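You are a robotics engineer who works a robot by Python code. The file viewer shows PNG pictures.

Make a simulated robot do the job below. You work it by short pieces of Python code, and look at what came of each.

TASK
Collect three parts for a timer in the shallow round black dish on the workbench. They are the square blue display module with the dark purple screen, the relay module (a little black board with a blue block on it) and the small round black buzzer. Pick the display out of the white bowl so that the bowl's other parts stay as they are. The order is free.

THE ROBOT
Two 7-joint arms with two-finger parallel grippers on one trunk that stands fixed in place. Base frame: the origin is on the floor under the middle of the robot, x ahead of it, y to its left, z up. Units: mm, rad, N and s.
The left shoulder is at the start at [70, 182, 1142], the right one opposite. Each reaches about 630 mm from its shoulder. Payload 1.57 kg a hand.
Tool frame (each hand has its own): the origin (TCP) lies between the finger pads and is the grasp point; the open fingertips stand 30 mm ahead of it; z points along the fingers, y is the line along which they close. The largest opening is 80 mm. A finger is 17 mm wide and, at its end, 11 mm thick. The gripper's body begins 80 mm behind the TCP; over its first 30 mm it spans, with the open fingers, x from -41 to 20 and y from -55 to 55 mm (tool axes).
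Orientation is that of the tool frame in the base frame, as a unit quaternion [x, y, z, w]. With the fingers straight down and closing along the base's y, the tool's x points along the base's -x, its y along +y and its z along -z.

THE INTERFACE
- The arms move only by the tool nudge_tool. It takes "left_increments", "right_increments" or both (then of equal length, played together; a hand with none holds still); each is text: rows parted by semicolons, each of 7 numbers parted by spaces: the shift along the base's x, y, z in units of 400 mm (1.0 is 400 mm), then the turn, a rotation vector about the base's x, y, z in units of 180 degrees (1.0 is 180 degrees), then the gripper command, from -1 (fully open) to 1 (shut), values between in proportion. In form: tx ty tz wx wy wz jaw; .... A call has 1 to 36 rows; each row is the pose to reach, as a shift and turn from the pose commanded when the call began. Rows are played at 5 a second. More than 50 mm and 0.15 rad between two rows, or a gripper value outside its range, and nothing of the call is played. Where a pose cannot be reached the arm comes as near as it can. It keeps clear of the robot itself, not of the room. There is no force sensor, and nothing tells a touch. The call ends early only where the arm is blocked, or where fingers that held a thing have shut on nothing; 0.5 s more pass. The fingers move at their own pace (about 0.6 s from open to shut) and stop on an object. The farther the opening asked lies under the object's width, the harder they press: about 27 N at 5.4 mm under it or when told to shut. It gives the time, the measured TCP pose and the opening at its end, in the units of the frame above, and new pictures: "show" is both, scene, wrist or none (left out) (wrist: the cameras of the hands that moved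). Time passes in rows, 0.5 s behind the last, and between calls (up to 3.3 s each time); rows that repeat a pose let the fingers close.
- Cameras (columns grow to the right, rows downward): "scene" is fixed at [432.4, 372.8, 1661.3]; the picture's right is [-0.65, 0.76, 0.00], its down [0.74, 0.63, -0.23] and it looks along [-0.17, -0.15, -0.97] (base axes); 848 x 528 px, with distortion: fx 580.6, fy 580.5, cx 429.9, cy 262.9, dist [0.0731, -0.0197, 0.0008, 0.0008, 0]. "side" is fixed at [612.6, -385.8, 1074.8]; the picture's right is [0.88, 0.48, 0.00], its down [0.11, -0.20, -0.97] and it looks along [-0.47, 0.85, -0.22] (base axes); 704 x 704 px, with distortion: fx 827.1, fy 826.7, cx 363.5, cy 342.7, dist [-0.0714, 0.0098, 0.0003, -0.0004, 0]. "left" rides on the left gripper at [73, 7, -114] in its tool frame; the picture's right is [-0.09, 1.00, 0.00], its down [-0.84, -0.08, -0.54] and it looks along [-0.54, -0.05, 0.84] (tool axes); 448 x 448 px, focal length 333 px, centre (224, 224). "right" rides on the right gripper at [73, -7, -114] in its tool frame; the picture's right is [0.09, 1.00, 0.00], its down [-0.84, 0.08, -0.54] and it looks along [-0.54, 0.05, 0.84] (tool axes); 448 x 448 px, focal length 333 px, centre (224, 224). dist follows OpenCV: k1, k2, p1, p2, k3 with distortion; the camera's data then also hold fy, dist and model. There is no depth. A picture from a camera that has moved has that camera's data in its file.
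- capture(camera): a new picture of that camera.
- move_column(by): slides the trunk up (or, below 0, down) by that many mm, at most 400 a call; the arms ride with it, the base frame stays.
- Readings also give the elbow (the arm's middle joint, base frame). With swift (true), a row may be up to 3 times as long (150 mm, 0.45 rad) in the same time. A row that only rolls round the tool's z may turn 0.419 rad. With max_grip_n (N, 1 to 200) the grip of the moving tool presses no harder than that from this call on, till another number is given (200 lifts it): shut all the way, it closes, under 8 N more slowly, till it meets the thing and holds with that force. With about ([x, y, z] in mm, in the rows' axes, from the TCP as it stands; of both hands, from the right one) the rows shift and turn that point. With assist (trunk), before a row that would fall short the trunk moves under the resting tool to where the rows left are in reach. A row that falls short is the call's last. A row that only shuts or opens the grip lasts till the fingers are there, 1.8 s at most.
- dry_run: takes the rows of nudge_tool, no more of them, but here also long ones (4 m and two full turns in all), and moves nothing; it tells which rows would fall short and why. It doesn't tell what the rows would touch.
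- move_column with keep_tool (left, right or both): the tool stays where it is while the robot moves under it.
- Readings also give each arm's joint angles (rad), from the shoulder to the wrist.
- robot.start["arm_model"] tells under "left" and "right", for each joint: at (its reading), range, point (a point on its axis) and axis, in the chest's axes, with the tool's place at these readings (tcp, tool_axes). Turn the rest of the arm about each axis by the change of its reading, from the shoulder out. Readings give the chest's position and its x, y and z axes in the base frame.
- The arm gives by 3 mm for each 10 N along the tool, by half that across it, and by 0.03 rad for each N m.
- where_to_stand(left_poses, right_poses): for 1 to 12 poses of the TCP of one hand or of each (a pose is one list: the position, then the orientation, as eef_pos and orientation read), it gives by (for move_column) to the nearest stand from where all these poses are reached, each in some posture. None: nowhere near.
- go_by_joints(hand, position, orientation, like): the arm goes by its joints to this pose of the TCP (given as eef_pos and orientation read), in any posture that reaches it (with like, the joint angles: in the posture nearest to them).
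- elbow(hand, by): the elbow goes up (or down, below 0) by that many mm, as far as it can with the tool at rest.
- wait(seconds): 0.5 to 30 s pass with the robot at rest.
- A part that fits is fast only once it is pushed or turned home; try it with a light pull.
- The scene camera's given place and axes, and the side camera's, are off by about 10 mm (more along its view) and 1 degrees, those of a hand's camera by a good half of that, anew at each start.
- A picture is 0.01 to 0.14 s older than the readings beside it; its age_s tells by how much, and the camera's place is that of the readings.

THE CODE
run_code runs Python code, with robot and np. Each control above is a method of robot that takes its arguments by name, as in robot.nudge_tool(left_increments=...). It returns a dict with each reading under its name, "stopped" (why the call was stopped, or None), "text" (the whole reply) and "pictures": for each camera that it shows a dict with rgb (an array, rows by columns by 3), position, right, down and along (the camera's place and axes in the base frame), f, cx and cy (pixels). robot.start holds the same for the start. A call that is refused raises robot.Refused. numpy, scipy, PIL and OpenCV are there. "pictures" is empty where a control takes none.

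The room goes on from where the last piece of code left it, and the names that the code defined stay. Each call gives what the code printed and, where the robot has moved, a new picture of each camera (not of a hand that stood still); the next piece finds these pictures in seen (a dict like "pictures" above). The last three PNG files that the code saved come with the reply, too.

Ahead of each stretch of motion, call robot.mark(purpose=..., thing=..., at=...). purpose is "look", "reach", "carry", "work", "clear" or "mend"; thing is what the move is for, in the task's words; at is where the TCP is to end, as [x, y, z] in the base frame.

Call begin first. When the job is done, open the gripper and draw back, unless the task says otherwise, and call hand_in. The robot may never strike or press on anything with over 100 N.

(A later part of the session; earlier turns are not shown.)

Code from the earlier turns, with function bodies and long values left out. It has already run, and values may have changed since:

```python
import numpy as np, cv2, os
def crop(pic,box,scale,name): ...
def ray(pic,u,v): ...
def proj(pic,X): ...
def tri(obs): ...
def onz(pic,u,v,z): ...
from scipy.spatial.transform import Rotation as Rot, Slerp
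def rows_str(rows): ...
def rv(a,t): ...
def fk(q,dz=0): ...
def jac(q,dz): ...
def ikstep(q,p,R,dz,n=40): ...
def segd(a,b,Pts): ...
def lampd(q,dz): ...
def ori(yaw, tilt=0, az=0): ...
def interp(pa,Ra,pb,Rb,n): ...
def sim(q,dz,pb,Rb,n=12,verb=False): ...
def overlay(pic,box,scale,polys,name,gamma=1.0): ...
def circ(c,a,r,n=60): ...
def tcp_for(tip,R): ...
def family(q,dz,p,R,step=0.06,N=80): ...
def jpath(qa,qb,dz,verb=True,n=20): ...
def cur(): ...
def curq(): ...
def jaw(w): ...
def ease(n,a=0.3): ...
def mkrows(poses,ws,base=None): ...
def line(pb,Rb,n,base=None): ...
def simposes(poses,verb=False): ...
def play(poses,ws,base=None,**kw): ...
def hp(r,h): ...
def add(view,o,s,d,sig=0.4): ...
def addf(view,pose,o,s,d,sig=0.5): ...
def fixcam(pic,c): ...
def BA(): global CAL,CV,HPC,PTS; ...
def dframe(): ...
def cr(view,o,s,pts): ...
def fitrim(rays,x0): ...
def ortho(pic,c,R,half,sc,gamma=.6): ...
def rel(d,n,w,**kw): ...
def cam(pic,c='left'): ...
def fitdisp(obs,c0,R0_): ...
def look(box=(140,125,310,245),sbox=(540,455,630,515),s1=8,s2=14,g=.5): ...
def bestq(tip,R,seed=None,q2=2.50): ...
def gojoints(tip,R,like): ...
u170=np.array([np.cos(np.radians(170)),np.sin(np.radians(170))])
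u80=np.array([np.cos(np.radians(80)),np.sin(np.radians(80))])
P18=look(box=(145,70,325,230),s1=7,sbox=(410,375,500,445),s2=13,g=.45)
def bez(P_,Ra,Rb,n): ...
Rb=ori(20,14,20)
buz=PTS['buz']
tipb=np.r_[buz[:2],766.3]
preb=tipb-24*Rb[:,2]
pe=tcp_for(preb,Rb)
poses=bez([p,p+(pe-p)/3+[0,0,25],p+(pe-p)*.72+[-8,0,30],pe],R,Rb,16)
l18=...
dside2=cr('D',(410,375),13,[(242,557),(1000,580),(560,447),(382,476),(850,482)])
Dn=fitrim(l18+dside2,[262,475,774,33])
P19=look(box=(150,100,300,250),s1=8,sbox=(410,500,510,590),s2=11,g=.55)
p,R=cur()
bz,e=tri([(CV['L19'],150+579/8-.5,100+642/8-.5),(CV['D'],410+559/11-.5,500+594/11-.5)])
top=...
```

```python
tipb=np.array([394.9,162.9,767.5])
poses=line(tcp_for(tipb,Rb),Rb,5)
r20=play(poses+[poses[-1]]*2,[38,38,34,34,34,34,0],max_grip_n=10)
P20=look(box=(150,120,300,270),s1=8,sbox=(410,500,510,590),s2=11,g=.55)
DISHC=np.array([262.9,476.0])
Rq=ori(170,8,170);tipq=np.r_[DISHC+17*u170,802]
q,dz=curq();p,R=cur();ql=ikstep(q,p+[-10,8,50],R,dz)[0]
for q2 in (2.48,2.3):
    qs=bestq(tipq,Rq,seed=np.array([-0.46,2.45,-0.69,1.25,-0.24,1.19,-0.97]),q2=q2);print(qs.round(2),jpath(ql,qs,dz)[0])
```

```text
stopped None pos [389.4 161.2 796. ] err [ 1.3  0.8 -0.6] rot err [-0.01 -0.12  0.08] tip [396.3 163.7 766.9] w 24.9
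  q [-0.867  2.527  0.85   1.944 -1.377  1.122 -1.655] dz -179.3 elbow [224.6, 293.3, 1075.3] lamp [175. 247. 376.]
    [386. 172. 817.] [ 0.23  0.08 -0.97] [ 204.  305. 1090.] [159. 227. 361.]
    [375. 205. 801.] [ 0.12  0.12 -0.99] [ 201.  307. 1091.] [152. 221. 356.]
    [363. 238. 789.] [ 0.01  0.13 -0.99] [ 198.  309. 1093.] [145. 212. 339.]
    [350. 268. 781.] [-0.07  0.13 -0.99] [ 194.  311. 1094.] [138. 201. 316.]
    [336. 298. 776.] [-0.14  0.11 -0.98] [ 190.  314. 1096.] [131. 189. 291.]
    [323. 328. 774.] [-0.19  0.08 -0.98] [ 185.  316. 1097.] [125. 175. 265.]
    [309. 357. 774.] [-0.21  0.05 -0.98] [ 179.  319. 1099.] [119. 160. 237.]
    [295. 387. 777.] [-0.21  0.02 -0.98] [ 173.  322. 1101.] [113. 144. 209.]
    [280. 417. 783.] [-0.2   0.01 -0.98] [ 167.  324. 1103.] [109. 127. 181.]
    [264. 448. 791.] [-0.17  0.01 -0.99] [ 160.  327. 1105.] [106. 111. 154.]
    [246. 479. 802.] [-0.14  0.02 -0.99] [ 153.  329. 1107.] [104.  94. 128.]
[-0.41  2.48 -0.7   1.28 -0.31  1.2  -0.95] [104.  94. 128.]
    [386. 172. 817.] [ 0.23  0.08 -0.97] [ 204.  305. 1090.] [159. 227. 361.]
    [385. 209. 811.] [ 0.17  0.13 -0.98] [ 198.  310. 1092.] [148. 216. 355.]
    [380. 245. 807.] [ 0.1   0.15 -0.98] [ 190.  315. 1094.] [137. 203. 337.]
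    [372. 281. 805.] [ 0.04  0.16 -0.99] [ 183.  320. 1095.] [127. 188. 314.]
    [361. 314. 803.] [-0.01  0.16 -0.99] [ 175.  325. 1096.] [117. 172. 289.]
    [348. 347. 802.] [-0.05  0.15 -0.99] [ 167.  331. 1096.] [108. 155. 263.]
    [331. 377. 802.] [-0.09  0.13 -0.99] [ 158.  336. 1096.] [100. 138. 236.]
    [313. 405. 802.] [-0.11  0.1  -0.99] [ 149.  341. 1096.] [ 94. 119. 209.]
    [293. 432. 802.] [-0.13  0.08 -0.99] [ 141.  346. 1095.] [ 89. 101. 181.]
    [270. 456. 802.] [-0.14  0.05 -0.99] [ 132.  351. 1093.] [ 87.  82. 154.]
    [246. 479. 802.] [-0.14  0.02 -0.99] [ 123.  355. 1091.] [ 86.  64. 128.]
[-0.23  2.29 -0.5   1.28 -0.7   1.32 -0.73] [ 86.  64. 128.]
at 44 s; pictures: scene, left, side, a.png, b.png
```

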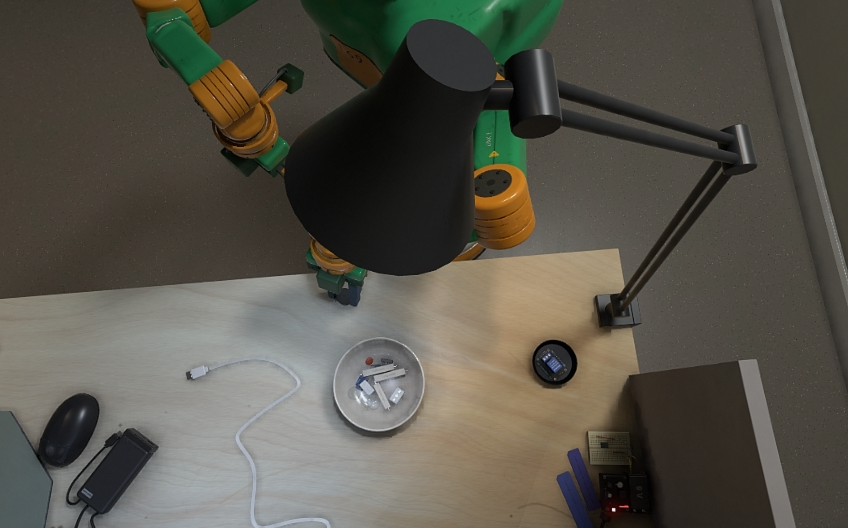

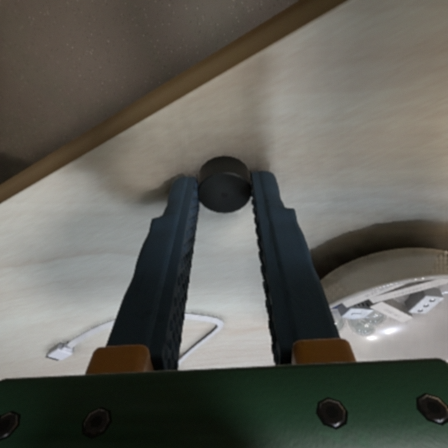

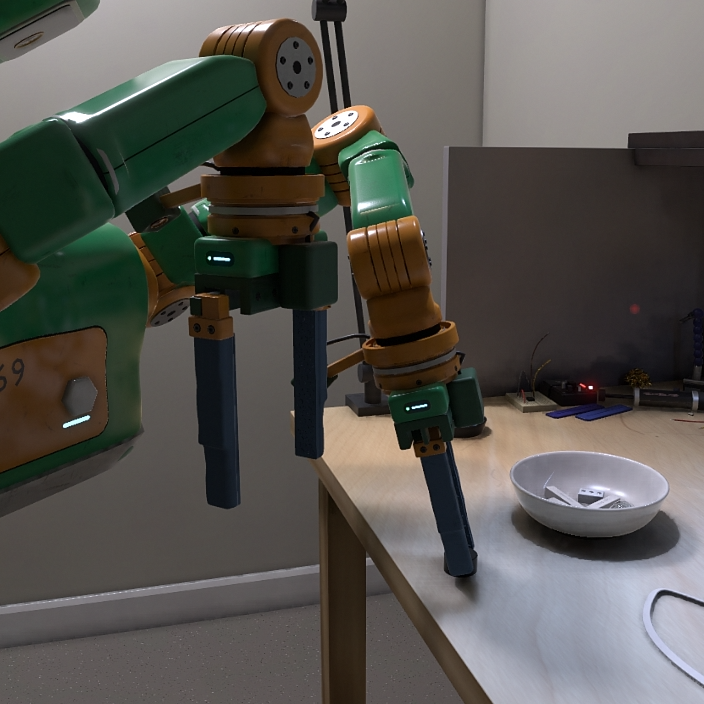

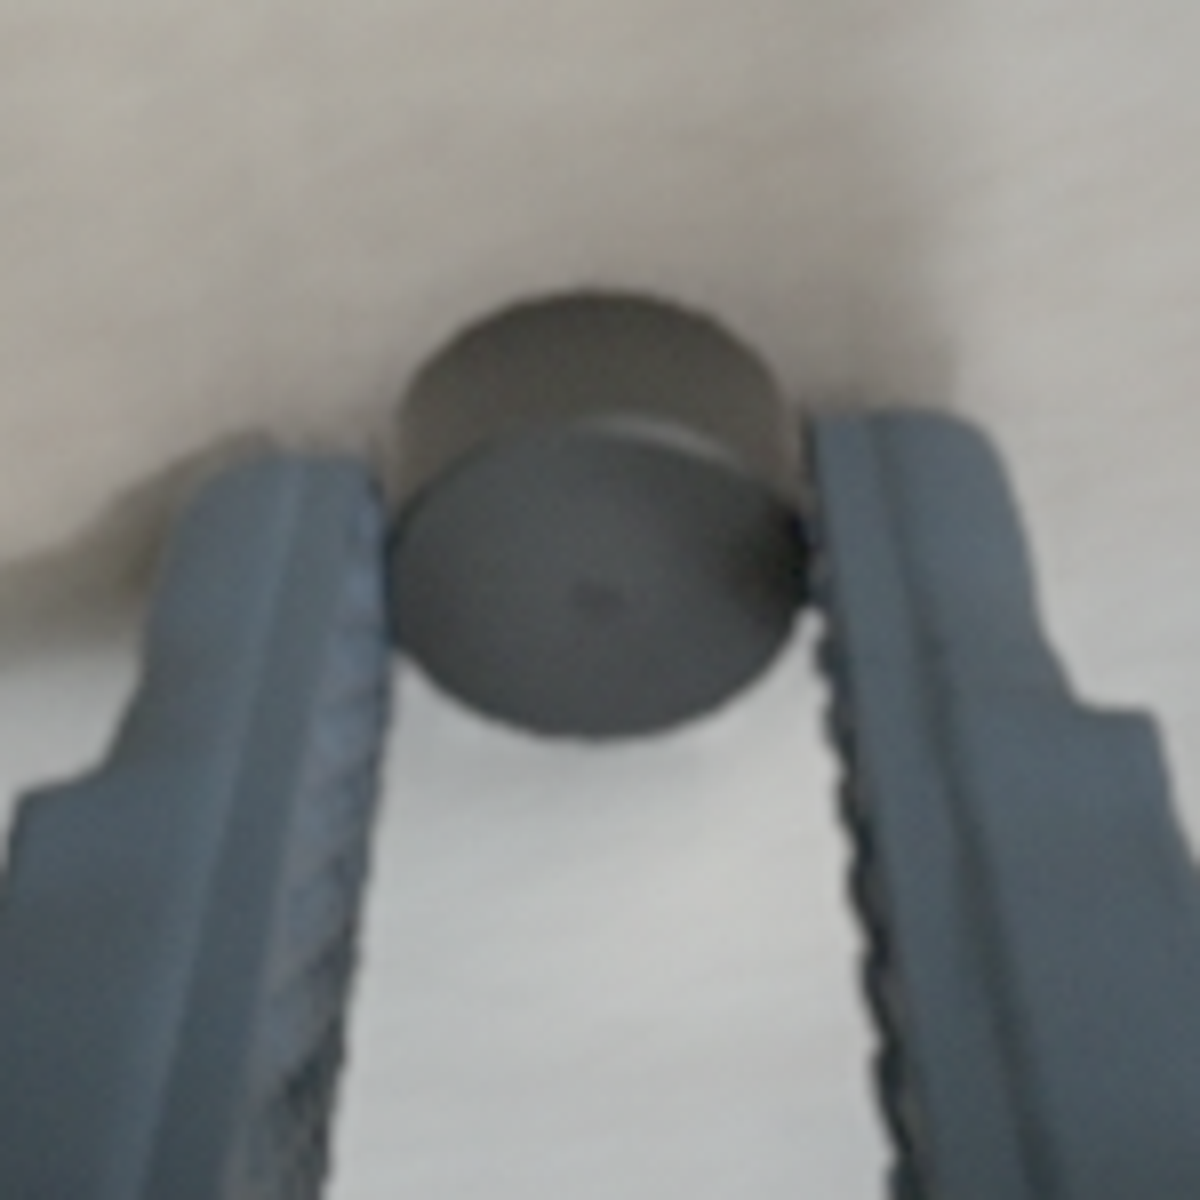

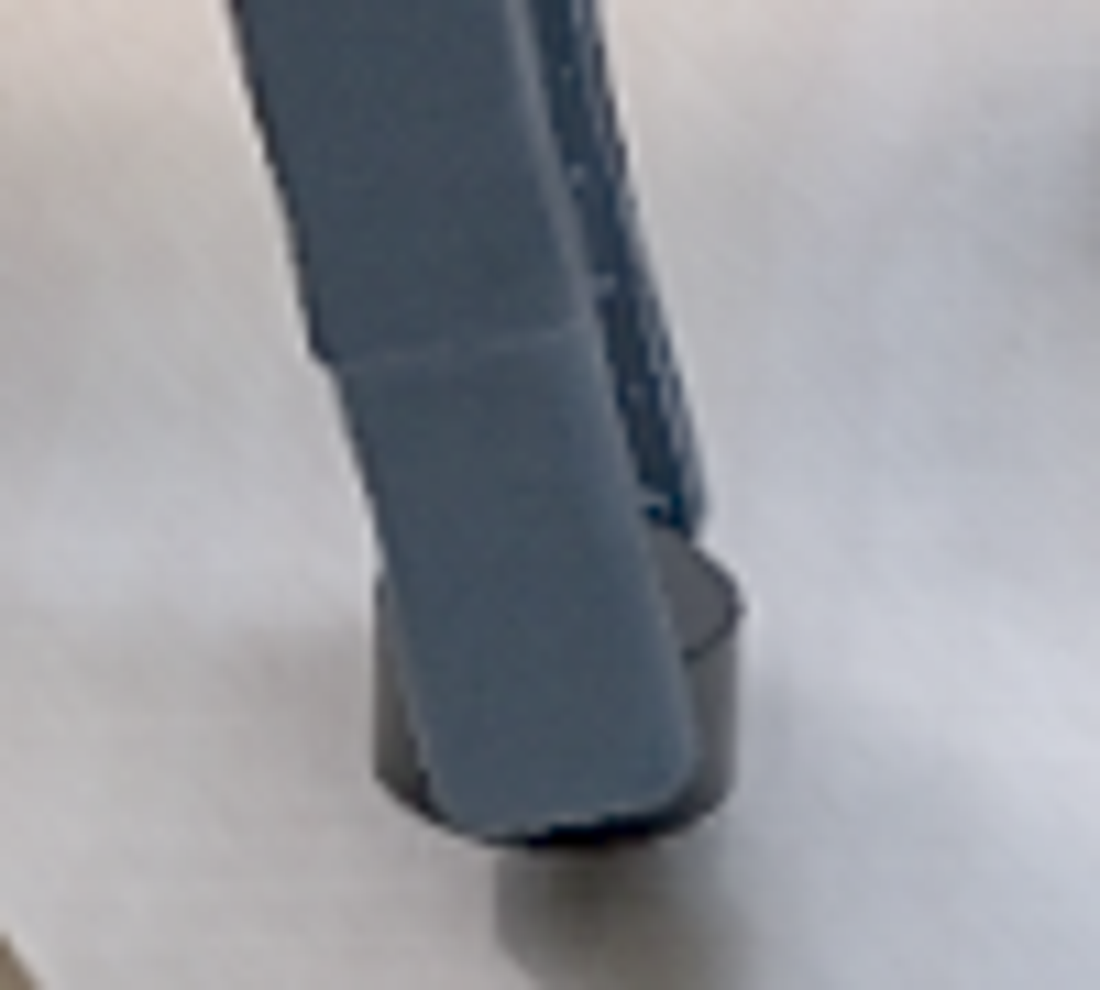

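```python
p,R=cur();c20=cam(P20['left'])
bt=onz(c20,150+598/8-.5,120+596/8-.5,773.6);bzT=R.T@(bt-p);bzAx=R.T@[0,0,1];print(bt,bzT,bzAx)
Rm=ori(100,9,95);pm=tcp_for([335,345,830],Rm)
Pb=[p,p+[-3,0,50],p+(pm-p)*[.4,.4,1]+[0,0,4],pm]
w=Rot.from_matrix(Rm@R.T).as_rotvec()
poses=[(pp,Rot.from_rotvec(w*s**1.5).as_matrix()@R) for (pp,_),s in zip(bez(Pb,R,Rm,19),ease(19))]
qm=simposes(poses,True)
print(max(Rot.from_matrix(a[1]@b[1].T).magnitude() for a,b in zip(poses,poses[1:])))
print(robot.dry_run(left_increments=rows_str(mkrows(poses,[0]*19)))['text'])
for q2 in (2.3,2.46):
    qs=bestq(tipq,Rq,seed=np.array([-0.46,2.45,-0.69,1.25,-0.24,1.19,-0.97]),q2=q2);print(qs.round(2),jpath(qm,qs,dz)[0])
```

```text
[394.93811857 164.14394012 773.6       ] [-0.56349665  0.88255236 23.23792404] [-2.43812154e-01 -8.32382896e-04 -9.69822118e-01]
[389. 161. 797.] [-0.87  2.54  0.85  1.94 -1.37  1.12 -1.65] 0.0 [178. 250. 378.]
[389. 161. 801.] [-0.86  2.54  0.86  1.94 -1.36  1.13 -1.65] 0.0 [177. 249. 378.]
[388. 163. 807.] [-0.85  2.53  0.86  1.93 -1.34  1.15 -1.64] 0.0 [176. 247. 378.]
[387. 165. 814.] [-0.83  2.53  0.87  1.92 -1.32  1.17 -1.63] 0.0 [173. 244. 378.]
[386. 169. 822.] [-0.8   2.52  0.87  1.92 -1.29  1.2  -1.6 ] 0.0 [170. 240. 378.]
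[384. 176. 829.] [-0.78  2.51  0.86  1.91 -1.27  1.23 -1.56] 0.0 [166. 235. 376.]
[381. 184. 835.] [-0.75  2.49  0.85  1.9  -1.24  1.26 -1.52] 0.0 [160. 229. 373.]
[378. 193. 841.] [-0.72  2.47  0.84  1.9  -1.23  1.29 -1.48] 0.0 [154. 222. 366.]
[375. 204. 846.] [-0.69  2.44  0.82  1.89 -1.21  1.32 -1.43] 0.0 [147. 214. 357.]
[372. 217. 850.] [-0.66  2.41  0.8   1.88 -1.2   1.35 -1.37] 0.0 [139. 205. 347.]
[367. 231. 853.] [-0.64  2.38  0.77  1.87 -1.19  1.38 -1.32] 0.0 [131. 196. 335.]
[363. 247. 856.] [-0.6   2.34  0.73  1.86 -1.19  1.41 -1.27] 0.0 [122. 185. 323.]
[358. 263. 858.] [-0.57  2.3   0.7   1.84 -1.18  1.45 -1.21] 0.0 [113. 173. 309.]
[353. 281. 859.] [-0.54  2.26  0.66  1.82 -1.19  1.48 -1.16] 0.0 [105. 161. 295.]
[348. 299. 860.] [-0.51  2.21  0.62  1.79 -1.19  1.52 -1.11] 0.0 [ 97. 149. 280.]
[343. 316. 860.] [-0.49  2.18  0.58  1.76 -1.2   1.55 -1.07] 0.0 [ 91. 139. 267.]
[339. 329. 860.] [-0.47  2.15  0.55  1.73 -1.21  1.57 -1.04] 0.0 [ 86. 131. 257.]
[336. 337. 860.] [-0.46  2.13  0.54  1.71 -1.22  1.59 -1.02] 0.0 [ 84. 125. 251.]
[335. 340. 860.] [-0.45  2.12  0.53  1.7  -1.22  1.59 -1.01] 0.0 [ 83. 124. 248.]
end [-0.45  2.12  0.53  1.7  -1.22  1.59 -1.01] 0.0 lamp [ 83. 124. 248.]
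0.12303859809116376
every row is in reach
    [335. 345. 830.] [-0.01  0.16 -0.99] [ 144.  364. 1067.] [ 83. 124. 248.]
    [326. 353. 821.] [-0.06  0.13 -0.99] [ 143.  363. 1069.] [ 83. 121. 241.]
    [318. 363. 814.] [-0.1   0.1  -0.99] [ 142.  362. 1071.] [ 82. 117. 231.]
    [309. 373. 808.] [-0.13  0.08 -0.99] [ 140.  361. 1074.] [ 81. 112. 221.]
    [301. 384. 803.] [-0.15  0.05 -0.99] [ 139.  360. 1076.] [ 81. 107. 210.]
    [293. 397. 799.] [-0.17  0.04 -0.99] [ 137.  359. 1078.] [ 81. 101. 197.]
    [284. 411. 797.] [-0.17  0.02 -0.98] [ 134.  359. 1081.] [ 81.  94. 184.]
    [276. 426. 796.] [-0.17  0.01 -0.99] [ 132.  358. 1083.] [ 82.  87. 170.]
    [267. 443. 797.] [-0.16  0.01 -0.99] [ 129.  357. 1086.] [ 83.  79. 156.]
    [257. 460. 799.] [-0.15  0.01 -0.99] [ 126.  356. 1089.] [ 84.  72. 142.]
    [246. 479. 802.] [-0.14  0.02 -0.99] [ 123.  355. 1091.] [ 86.  64. 128.]
[-0.23  2.29 -0.5   1.28 -0.7   1.32 -0.73] [ 81.  64. 128.]
    [335. 345. 830.] [-0.01  0.16 -0.99] [ 144.  364. 1067.] [ 83. 124. 248.]
    [322. 348. 816.] [-0.09  0.11 -0.99] [ 146.  361. 1070.] [ 84. 124. 242.]
    [309. 353. 805.] [-0.15  0.07 -0.99] [ 147.  358. 1074.] [ 85. 123. 234.]
    [298. 360. 796.] [-0.2   0.03 -0.98] [ 149.  355. 1077.] [ 86. 121. 223.]
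    [288. 369. 789.] [-0.23 -0.   -0.97] [ 149.  353. 1081.] [ 87. 118. 212.]
    [280. 381. 785.] [-0.24 -0.03 -0.97] [ 150.  350. 1085.] [ 88. 114. 199.]
    [272. 395. 783.] [-0.24 -0.05 -0.97] [ 150.  347. 1088.] [ 90. 110. 184.]
    [266. 412. 783.] [-0.23 -0.05 -0.97] [ 150.  343. 1092.] [ 92. 105. 170.]
    [259. 431. 786.] [-0.2  -0.05 -0.98] [ 150.  340. 1097.] [ 94. 100. 155.]
    [253. 454. 792.] [-0.17 -0.02 -0.99] [ 149.  337. 1101.] [ 97.  94. 141.]
    [246. 479. 802.] [-0.14  0.02 -0.99] [ 148.  333. 1105.] [100.  89. 128.]
[-0.38  2.46 -0.67  1.28 -0.38  1.22 -0.92] [ 83.  89. 128.]
at 44 s; pictures: scene, side
```

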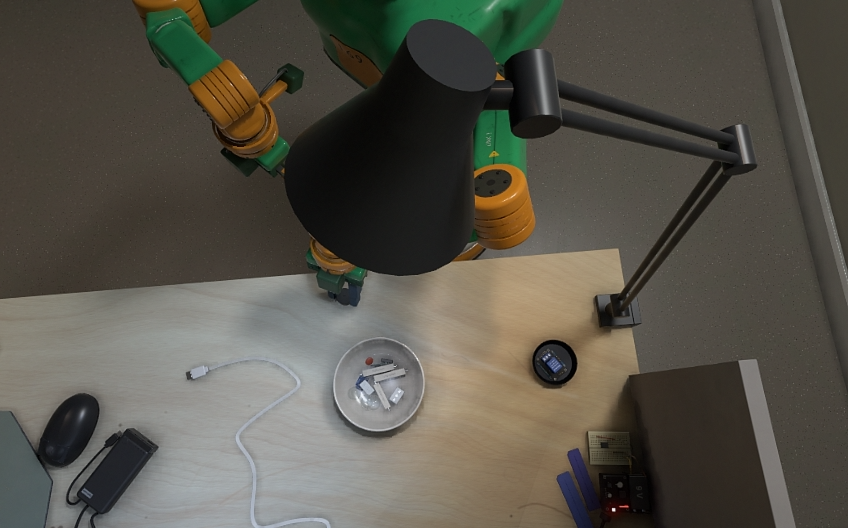

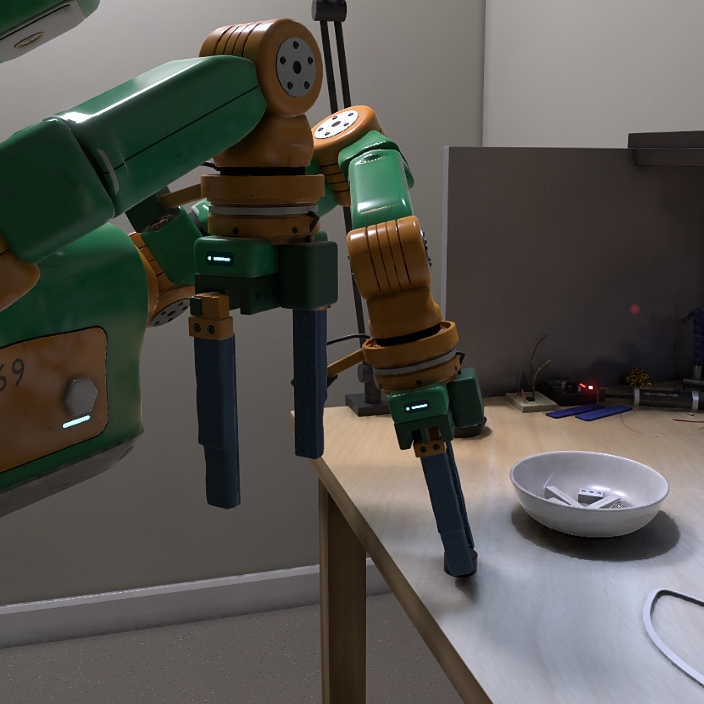

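```python
pm=p+[-14,20,82]
poses=bez([p,p+[0,0,45],pm],R,R,7)
qm=simposes(poses,True)
tipq=np.r_[DISHC+17*u170,812]
for q2 in (2.3,2.46):
    qs=bestq(tipq,Rq,seed=np.array([-0.46,2.45,-0.69,1.25,-0.24,1.19,-0.97]),q2=q2);print(qs.round(2),jpath(qm,qs,dz)[0])
print(fk(qm,dz)[2].round())
```

```text
[389. 161. 802.] [-0.86  2.53  0.86  1.93 -1.36  1.13 -1.66] 0.0 [177. 248. 378.]
[389. 162. 816.] [-0.83  2.52  0.88  1.92 -1.32  1.17 -1.69] 0.0 [173. 244. 375.]
[387. 165. 831.] [-0.79  2.51  0.9   1.91 -1.28  1.21 -1.73] 0.0 [168. 238. 370.]
[384. 168. 846.] [-0.75  2.49  0.91  1.9  -1.24  1.26 -1.76] 0.0 [162. 231. 364.]
[381. 173. 861.] [-0.71  2.47  0.93  1.9  -1.21  1.31 -1.79] 0.0 [155. 222. 356.]
[377. 179. 873.] [-0.67  2.44  0.94  1.89 -1.18  1.35 -1.82] 0.0 [149. 214. 348.]
[375. 181. 878.] [-0.66  2.43  0.94  1.89 -1.17  1.36 -1.83] 0.0 [146. 210. 345.]
end [-0.66  2.43  0.94  1.89 -1.17  1.36 -1.83] 0.0 lamp [146. 210. 345.]
    [382. 184. 849.] [ 0.23  0.08 -0.97] [ 190.  313. 1096.] [146. 210. 345.]
    [380. 216. 841.] [ 0.16  0.11 -0.98] [ 185.  317. 1097.] [137. 200. 341.]
    [376. 249. 834.] [ 0.1   0.13 -0.99] [ 179.  321. 1098.] [128. 189. 327.]
    [368. 281. 829.] [ 0.05  0.13 -0.99] [ 172.  325. 1098.] [119. 176. 306.]
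    [358. 313. 824.] [-0.    0.13 -0.99] [ 165.  329. 1098.] [111. 162. 283.]
    [346. 343. 821.] [-0.05  0.11 -0.99] [ 159.  334. 1098.] [104. 147. 259.]
    [331. 373. 818.] [-0.08  0.1  -0.99] [ 151.  338. 1098.] [ 97. 131. 234.]
    [313. 402. 816.] [-0.1   0.08 -0.99] [ 144.  342. 1097.] [ 92. 114. 207.]
    [293. 429. 814.] [-0.12  0.06 -0.99] [ 136.  347. 1096.] [ 89.  97. 181.]
    [271. 455. 813.] [-0.13  0.04 -0.99] [ 128.  351. 1095.] [ 87.  79. 154.]
    [246. 479. 812.] [-0.14  0.02 -0.99] [ 120.  355. 1093.] [ 87.  62. 129.]
[-0.21  2.3  -0.48  1.26 -0.71  1.37 -0.73] [ 86.  62. 129.]
    [382. 184. 849.] [ 0.23  0.08 -0.97] [ 190.  313. 1096.] [146. 210. 345.]
    [373. 213. 832.] [ 0.12  0.1  -0.99] [ 188.  314. 1097.] [140. 205. 343.]
    [363. 241. 819.] [ 0.03  0.11 -0.99] [ 185.  316. 1098.] [134. 197. 330.]
    [352. 270. 809.] [-0.05  0.1  -0.99] [ 182.  318. 1099.] [128. 188. 310.]
    [341. 298. 802.] [-0.11  0.08 -0.99] [ 178.  320. 1100.] [122. 176. 287.]
    [328. 327. 797.] [-0.15  0.05 -0.99] [ 174.  322. 1101.] [117. 164. 263.]
    [315. 356. 795.] [-0.18  0.03 -0.98] [ 169.  324. 1102.] [111. 150. 237.]
    [301. 386. 795.] [-0.18  0.01 -0.98] [ 163.  326. 1103.] [107. 135. 210.]
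    [285. 417. 798.] [-0.17  0.   -0.98] [ 158.  329. 1104.] [104. 119. 182.]
    [267. 448. 804.] [-0.16  0.01 -0.99] [ 151.  331. 1106.] [101. 103. 154.]
    [246. 479. 812.] [-0.14  0.02 -0.99] [ 145.  333. 1107.] [101.  87. 129.]
[-0.36  2.46 -0.66  1.26 -0.39  1.26 -0.91] [101.  87. 129.]
[[  72.  132.  963.]
 [  72.  185.  963.]
 [ 102.  227. 1002.]
 [ 190.  313. 1096.]
 [ 245.  272. 1100.]
 [ 327.  164. 1082.]
 [ 340.  168. 1028.]]
at 44 s; pictures: none, as the robot has not moved
```

```python
robot.mark(purpose='carry',thing='buzzer',at=[float(x) for x in tcp_for(np.r_[DISHC+17*u170,776],Rq).round()])
r21=play(poses,[0]*7)
q,dz=curq();mn,path=jpath(q,qs,dz,False);print(mn,path[:,2].min())
if path[:,2].min()>788 and mn.min()>75 and r21['left_grip_width']>22:
    r22=gojoints(tipq,Rq,qs)
    P22=look(box=(135,60,315,230),s1=7,sbox=(410,365,500,445),s2=13,g=.45)
```

```text
stopped None pos [374.8 182.6 878.2] err [-0.6  1.4  0.2] rot err [-0.11  0.11 -0.26] tip [381.6 185.  849.1] w 24.9
  q [-0.635  2.426  0.922  1.897 -1.164  1.36  -1.847] dz -179.3 elbow [184.5, 313.9, 1095.8] lamp [143. 207. 341.]
[101.  87. 129.] 795.236163955928
stopped None t 48.7 tip [246.3 478.2 811.9] rot err [-0.24 -0.04  0.01] w 24.9
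  q [-0.332  2.433 -0.632  1.246 -0.447  1.286 -0.883] dz -181.9 elbow [138.9, 333.7, 1103.0] lamp [ 98.  82. 128.]
at 49 s; pictures: scene, left, side, a.png, b.png
```

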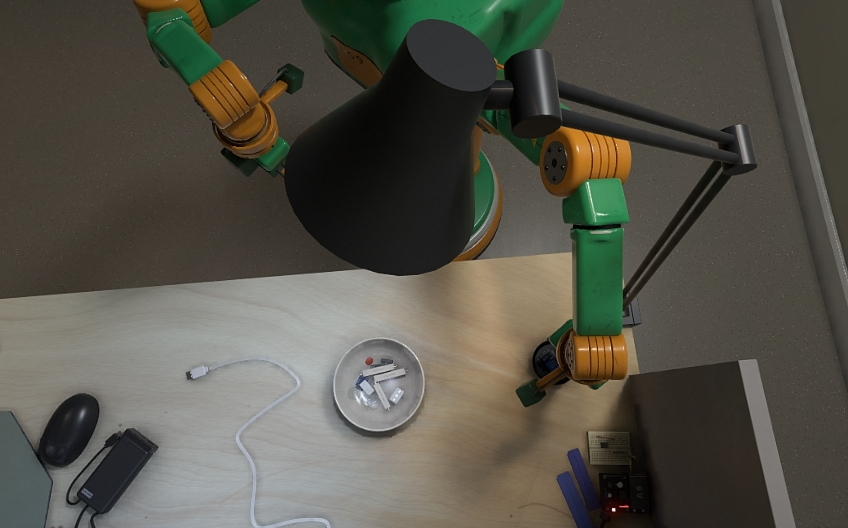

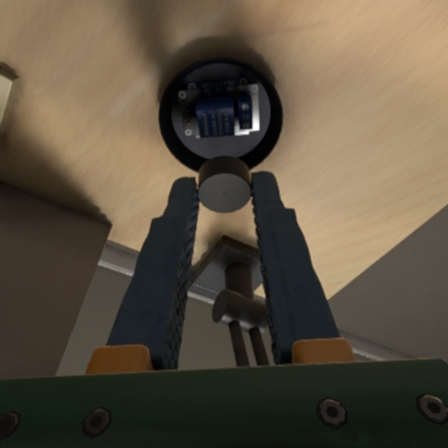

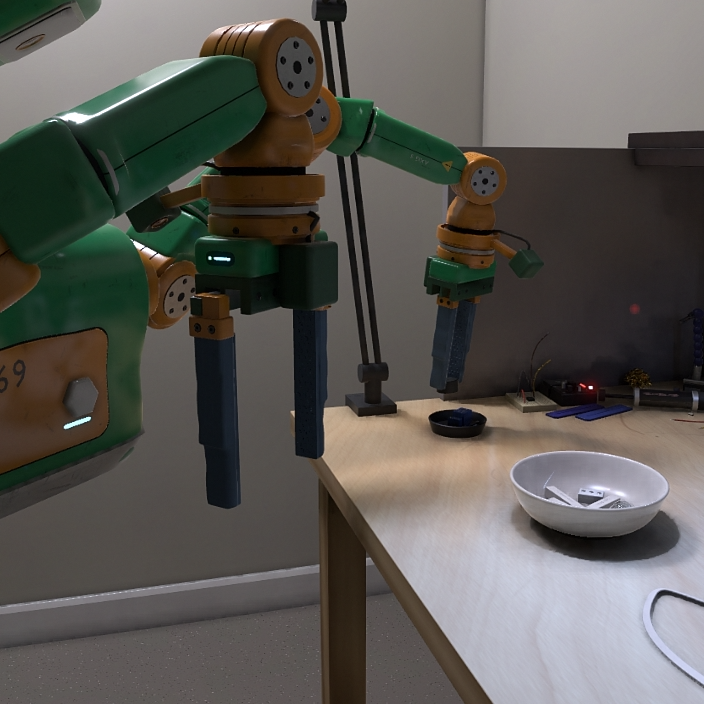

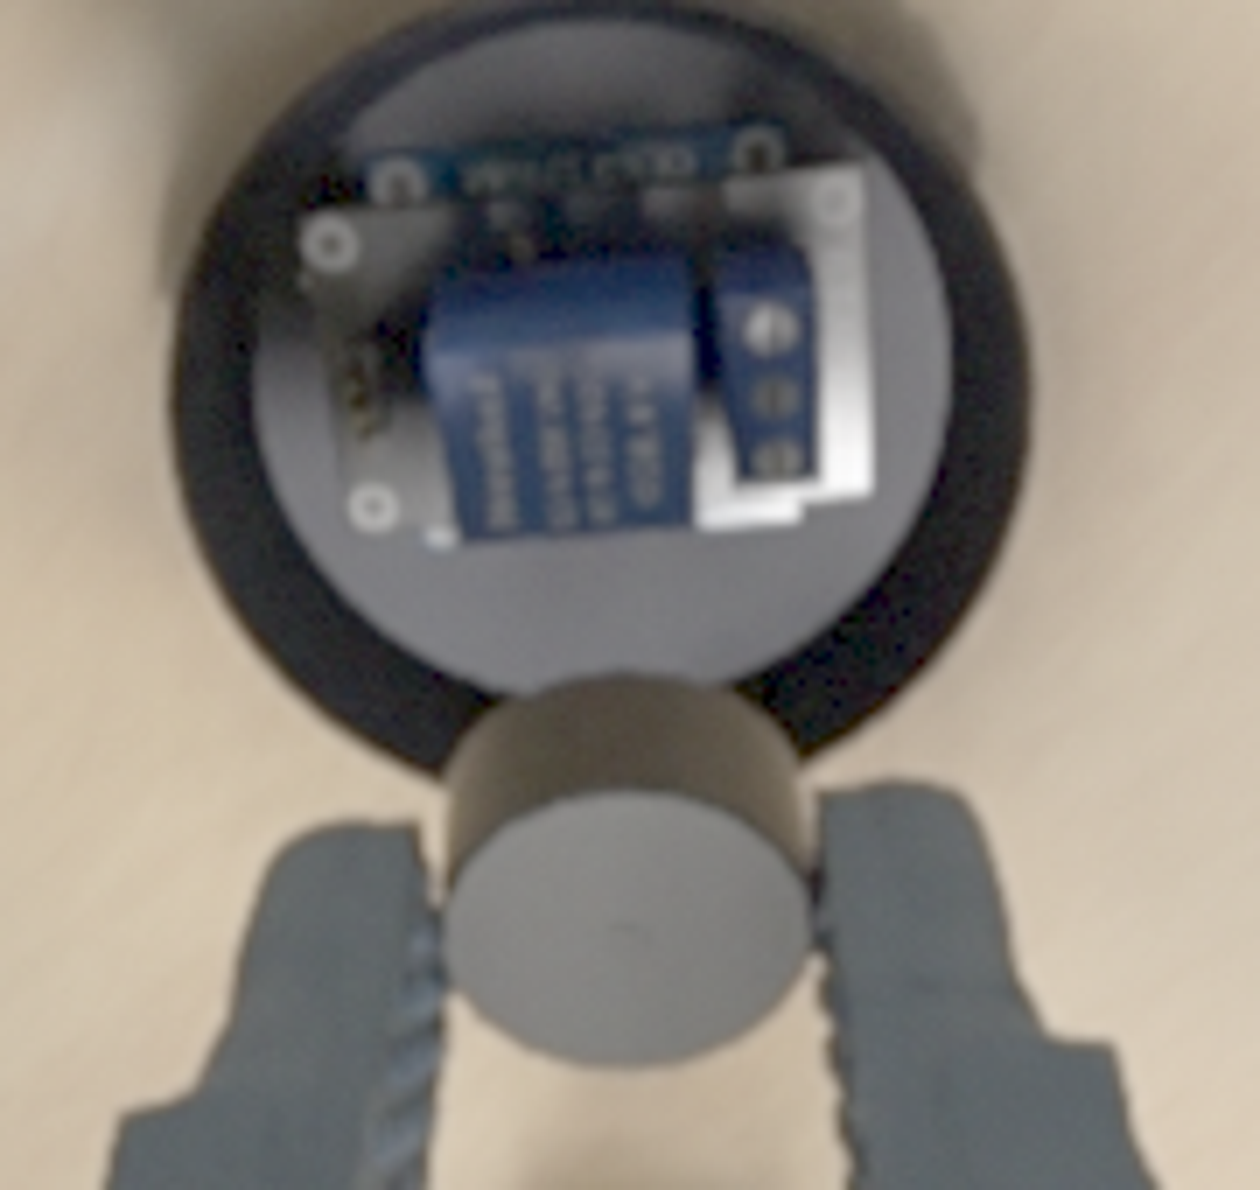

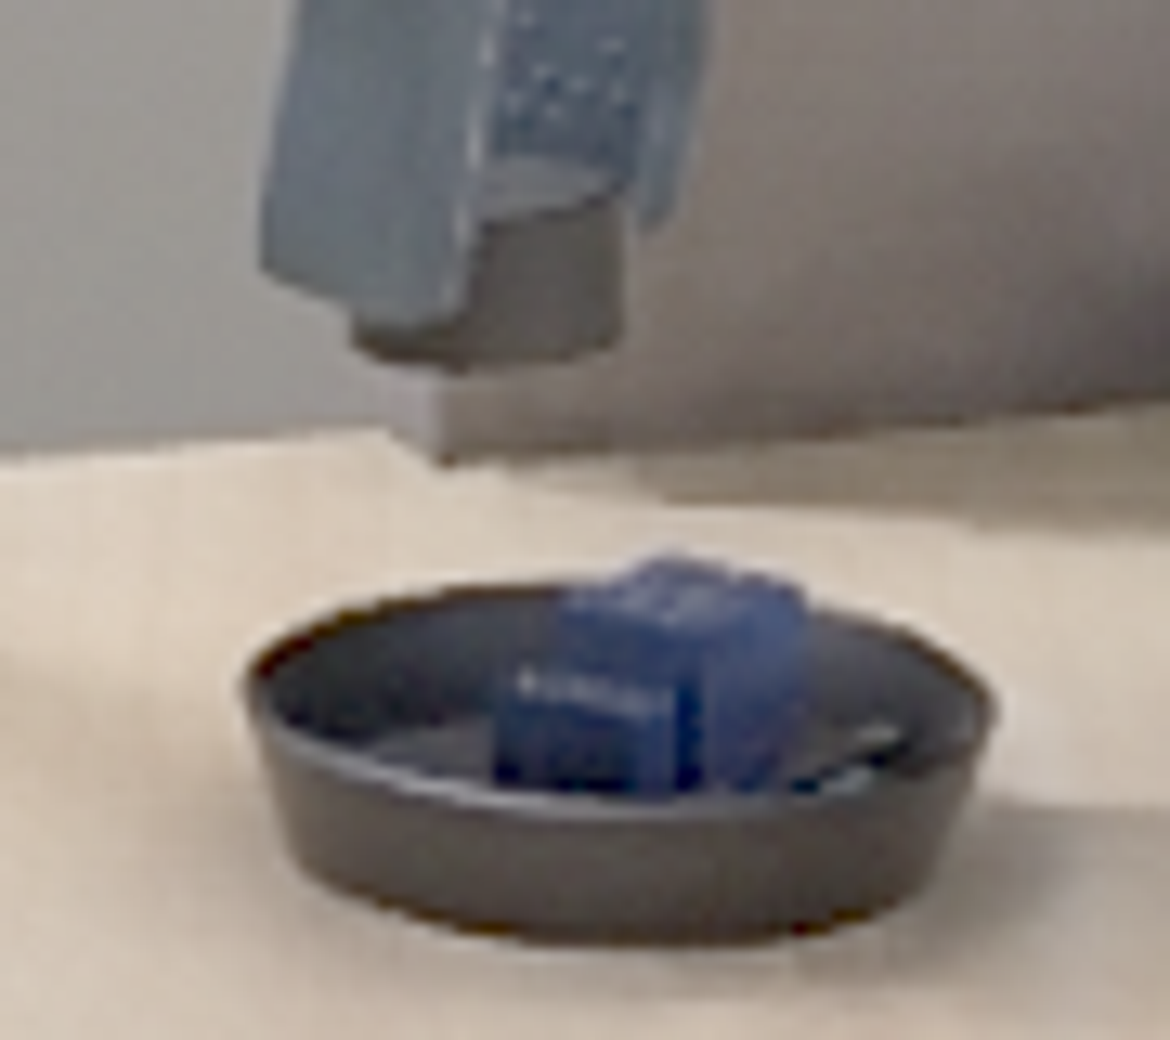

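```python
CV['L22']=cam(P22['left']);p,R=cur()
l22=cr('L22',(135,60),7,[(167,400),(190,280),(200,540),(300,692),(430,778),(1034,390),(1010,265),(1000,540),(915,670),(815,750)])
Dn=fitrim(l22+dside2,[262,475,774,33]);Dn2=fitrim(l22+l18+dside2,[262,475,774,33])
def uv(o,s,a):return (o[0]+a[0]/s-.5,o[1]+a[1]/s-.5)
def rd(X):return ((X[:2]-Dn[:2])@u170).round(1),((X[:2]-Dn[:2])@u80).round(1),X[2].round(1)
for nm,a,b,c in [('b2',(695,528),(676,607),(562,598)),('b3',(460,545),(684,794),(668,545)),('e4',(329,243),(459,744),(875,733))]:
    X,e=tri([(CV['L22'],*uv((135,60),7,a)),(CV['D'],*uv((410,365),13,c))]);X2,e2=tri([(CV['L22'],*uv((135,60),7,a)),(CV['L18'],*uv((145,70),7,b))]);print(nm,rd(X),e,rd(X2),e2)
top=p+R@bzT;bot=top-13.4*R@bzAx;print('top',rd(top),'bot',rd(bot),R@bzAx)
overlay(dict(CV['D'],rgb=P22['side']['rgb']),(410,365,500,445),13,[(circ(top,R@bzAx,12.7),'red'),(circ(bot,R@bzAx,12.7),'red'),(circ(Dn[:3],[0,0,1],Dn[3]),'yellow')],'a.png',.45)
```

```text
[262.6 477.  774.1  33.5] [-0.3 -1.1 -0.3  0.4  0.8  0.1 -0.5  0.   0.1  0.4 -0.5  1.3  0.1 -1.
  0.1]
[262.7 477.  774.3  33.5] [-0.3 -1.1 -0.3  0.4  0.9  0.1 -0.4  0.1  0.2  0.5  0.1 -0.1  0.1 -0.2
  0.2 -0.1 -0.3 -0.1  0.2  0.1  0.2 -0.3 -0.3  1.2 -0.  -1.1 -0.1]
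b2 (np.float64(2.6), np.float64(-6.3), np.float64(784.3)) [1.3, 1.3] (np.float64(3.3), np.float64(-6.9), np.float64(784.9)) [0.3, 0.3]
b3 (np.float64(2.4), np.float64(11.2), np.float64(784.9)) [1.0, 1.0] (np.float64(2.9), np.float64(10.8), np.float64(786.2)) [0.1, 0.1]
e4 (np.float64(-14.9), np.float64(19.6), np.float64(768.3)) [1.0, 1.0] (np.float64(-15.3), np.float64(18.6), np.float64(770.6)) [0.6, 0.6]
top (np.float64(15.9), np.float64(-2.5), np.float64(818.7)) bot (np.float64(14.4), np.float64(-2.5), np.float64(805.3)) [-0.10535077  0.02348958  0.99415766]
at 49 s; pictures: a.png
```

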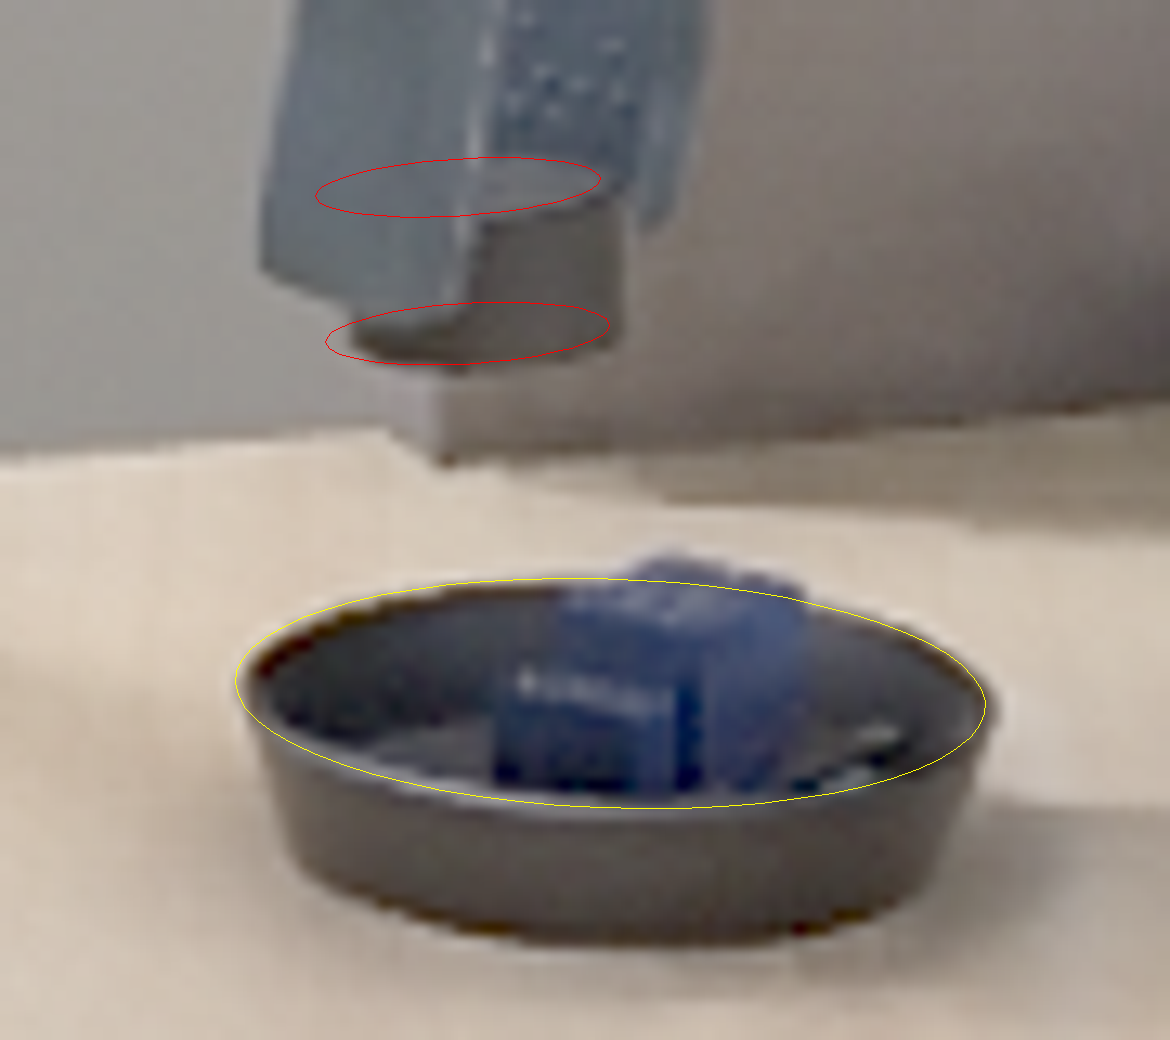

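```python
p,R=cur();d=np.r_[3.0*u170+2.0*u80,-30]
poses=[(p+d*np.array([a,a,b]),R) for a,b in[(.3,.08),(.8,.28),(1.15,.52),(1.15,.75),(1.05,.92),(1,1)]]
r23=play(poses,[0]*6)
P23=look(box=(135,80,315,250),s1=7,sbox=(410,375,500,445),s2=13,g=.45)
p,R=cur();top=p+R@bzT;bot=top-13.4*R@bzAx;print('top',rd(top),'bot',rd(bot))
```

```text
stopped None pos [248.3 480.6 812.1] err [0.5 0.5 0.5] rot err [ 0.1  -0.12 -0.01] tip [244.3 481.3 782.4] w 24.9
  q [-0.335  2.356 -0.6    1.304 -0.534  1.194 -0.822] dz -179.8 elbow [135.6, 346.6, 1095.1] lamp [ 90.  75. 126.]
top (np.float64(18.4), np.float64(0.2), np.float64(789.2)) bot (np.float64(17.0), np.float64(0.1), np.float64(775.8))
at 50 s; pictures: scene, left, side, a.png, b.png
```

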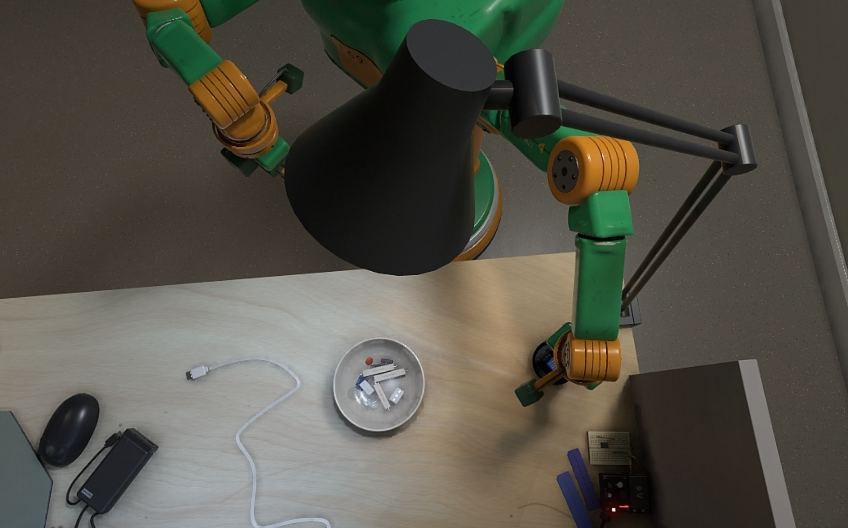

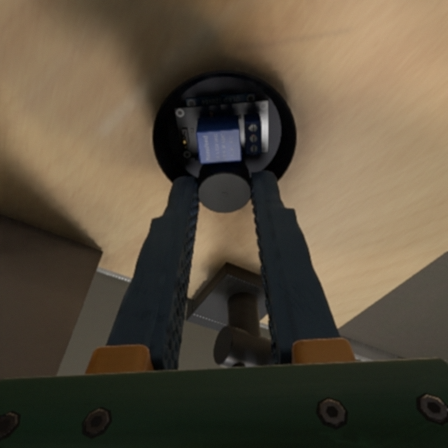

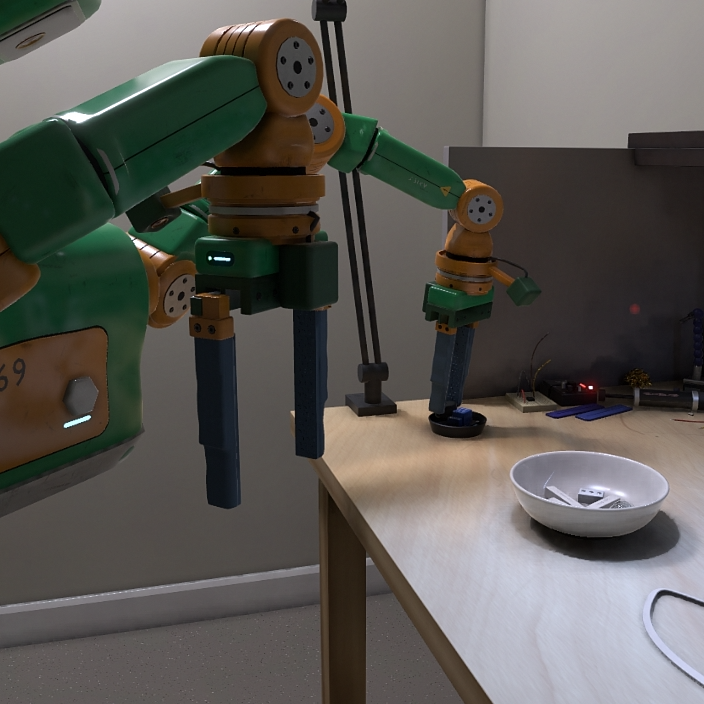

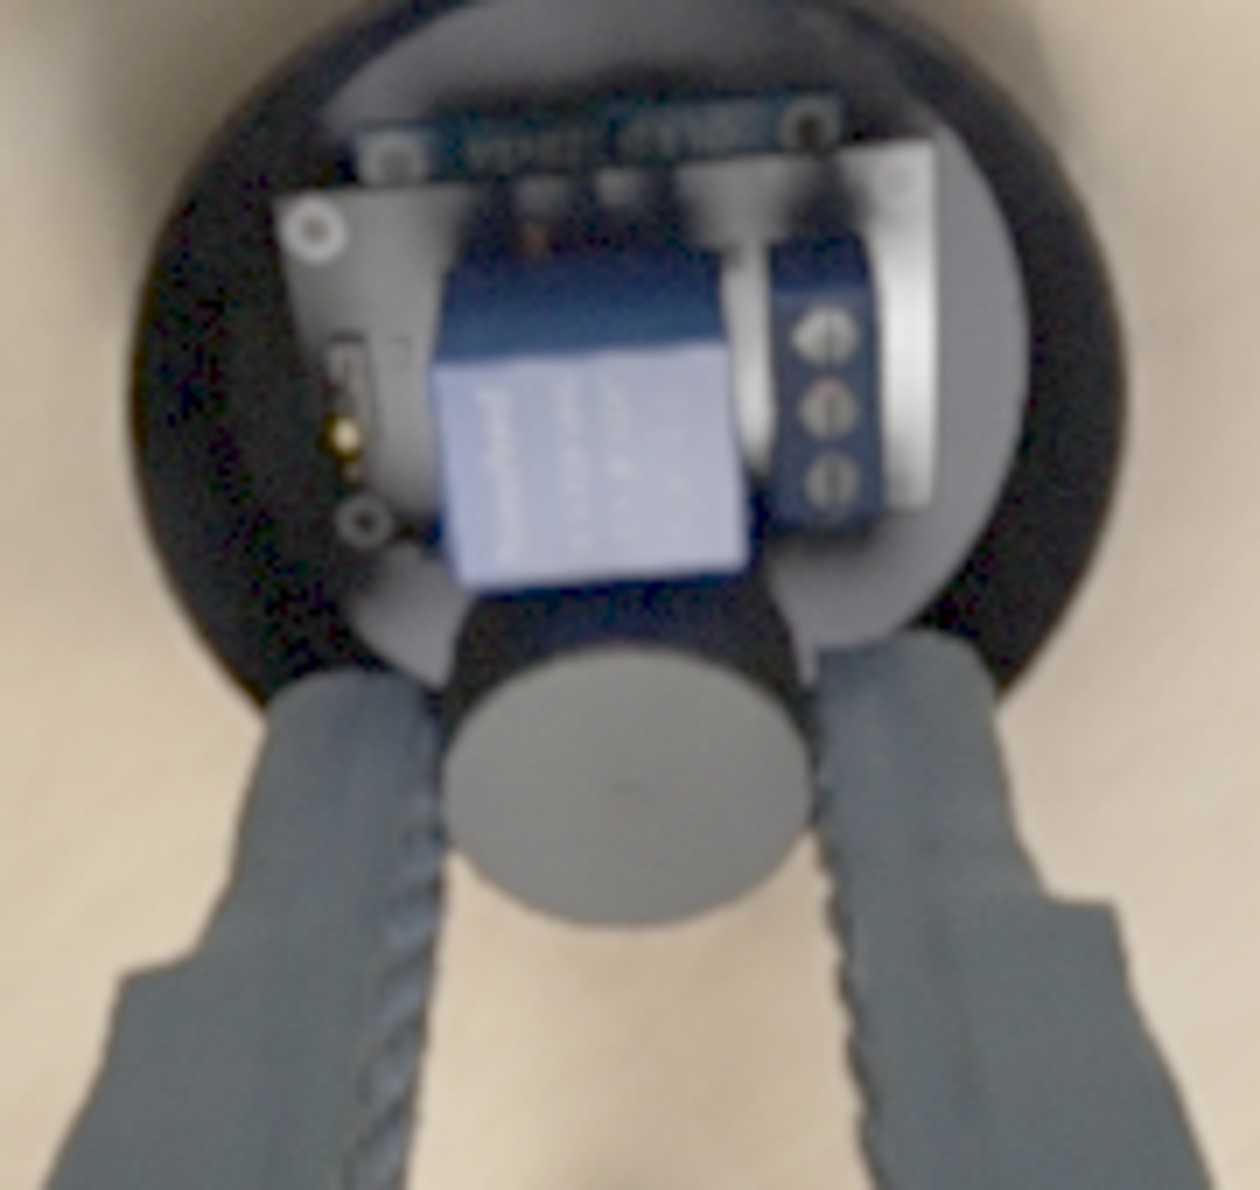

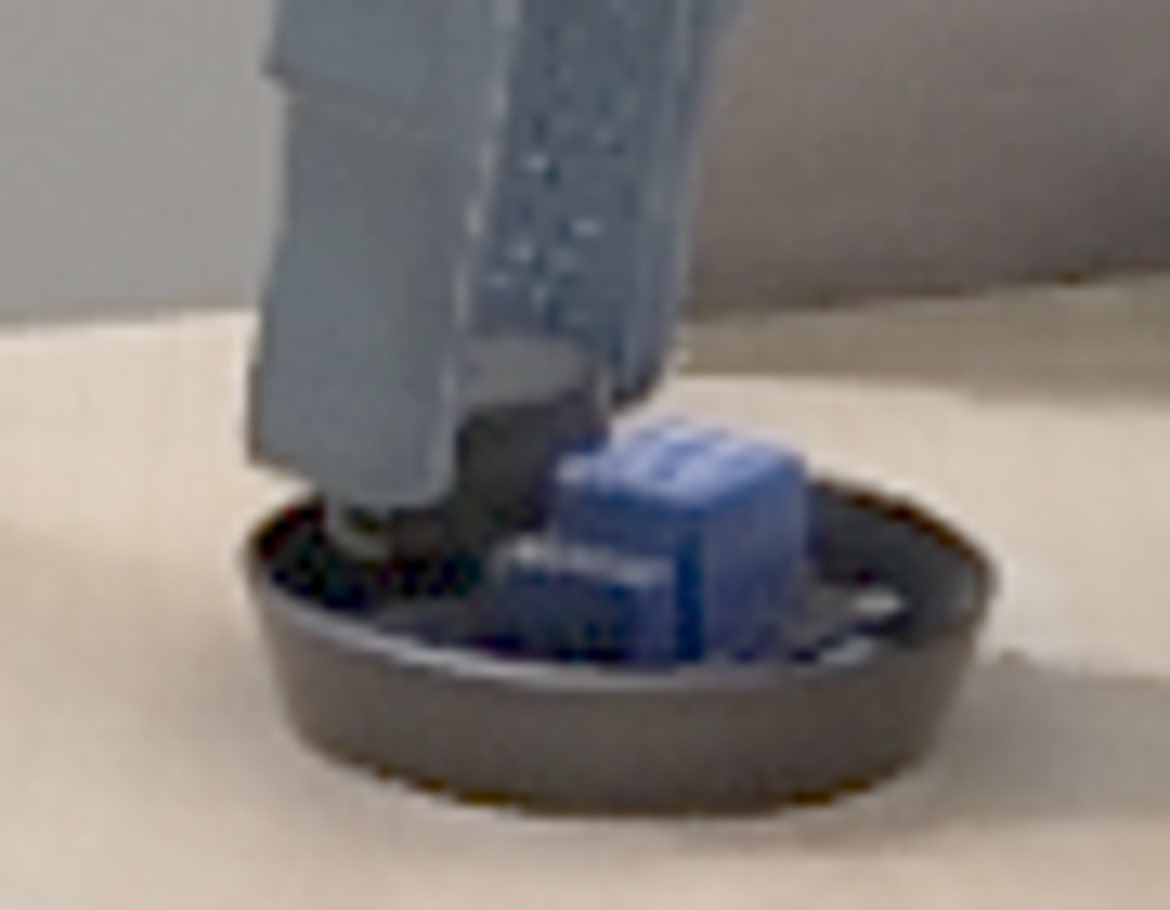

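```python
p,R=cur();d=np.r_[-0.9*u170,-5.9]
r24=play([(p+d*.35,R),(p+d*.75,R),(p+d,R),(p+d,R),(p+d,R)],[0,0,0,0,30])
P24=look(box=(135,80,315,250),s1=7,sbox=(410,375,500,445),s2=13,g=.45)
```

```text
stopped None pos [248.6 481.9 805.7] err [-0.6  1.5 -0.5] rot err [-0.1   0.12  0.01] tip [244.5 482.5 776. ] w 30.1
  q [-0.353  2.34  -0.593  1.3   -0.538  1.182 -0.82 ] dz -179.8 elbow [137.0, 349.9, 1090.8] lamp [ 88.  75. 126.]
at 52 s; pictures: scene, left, side, a.png, b.png
```

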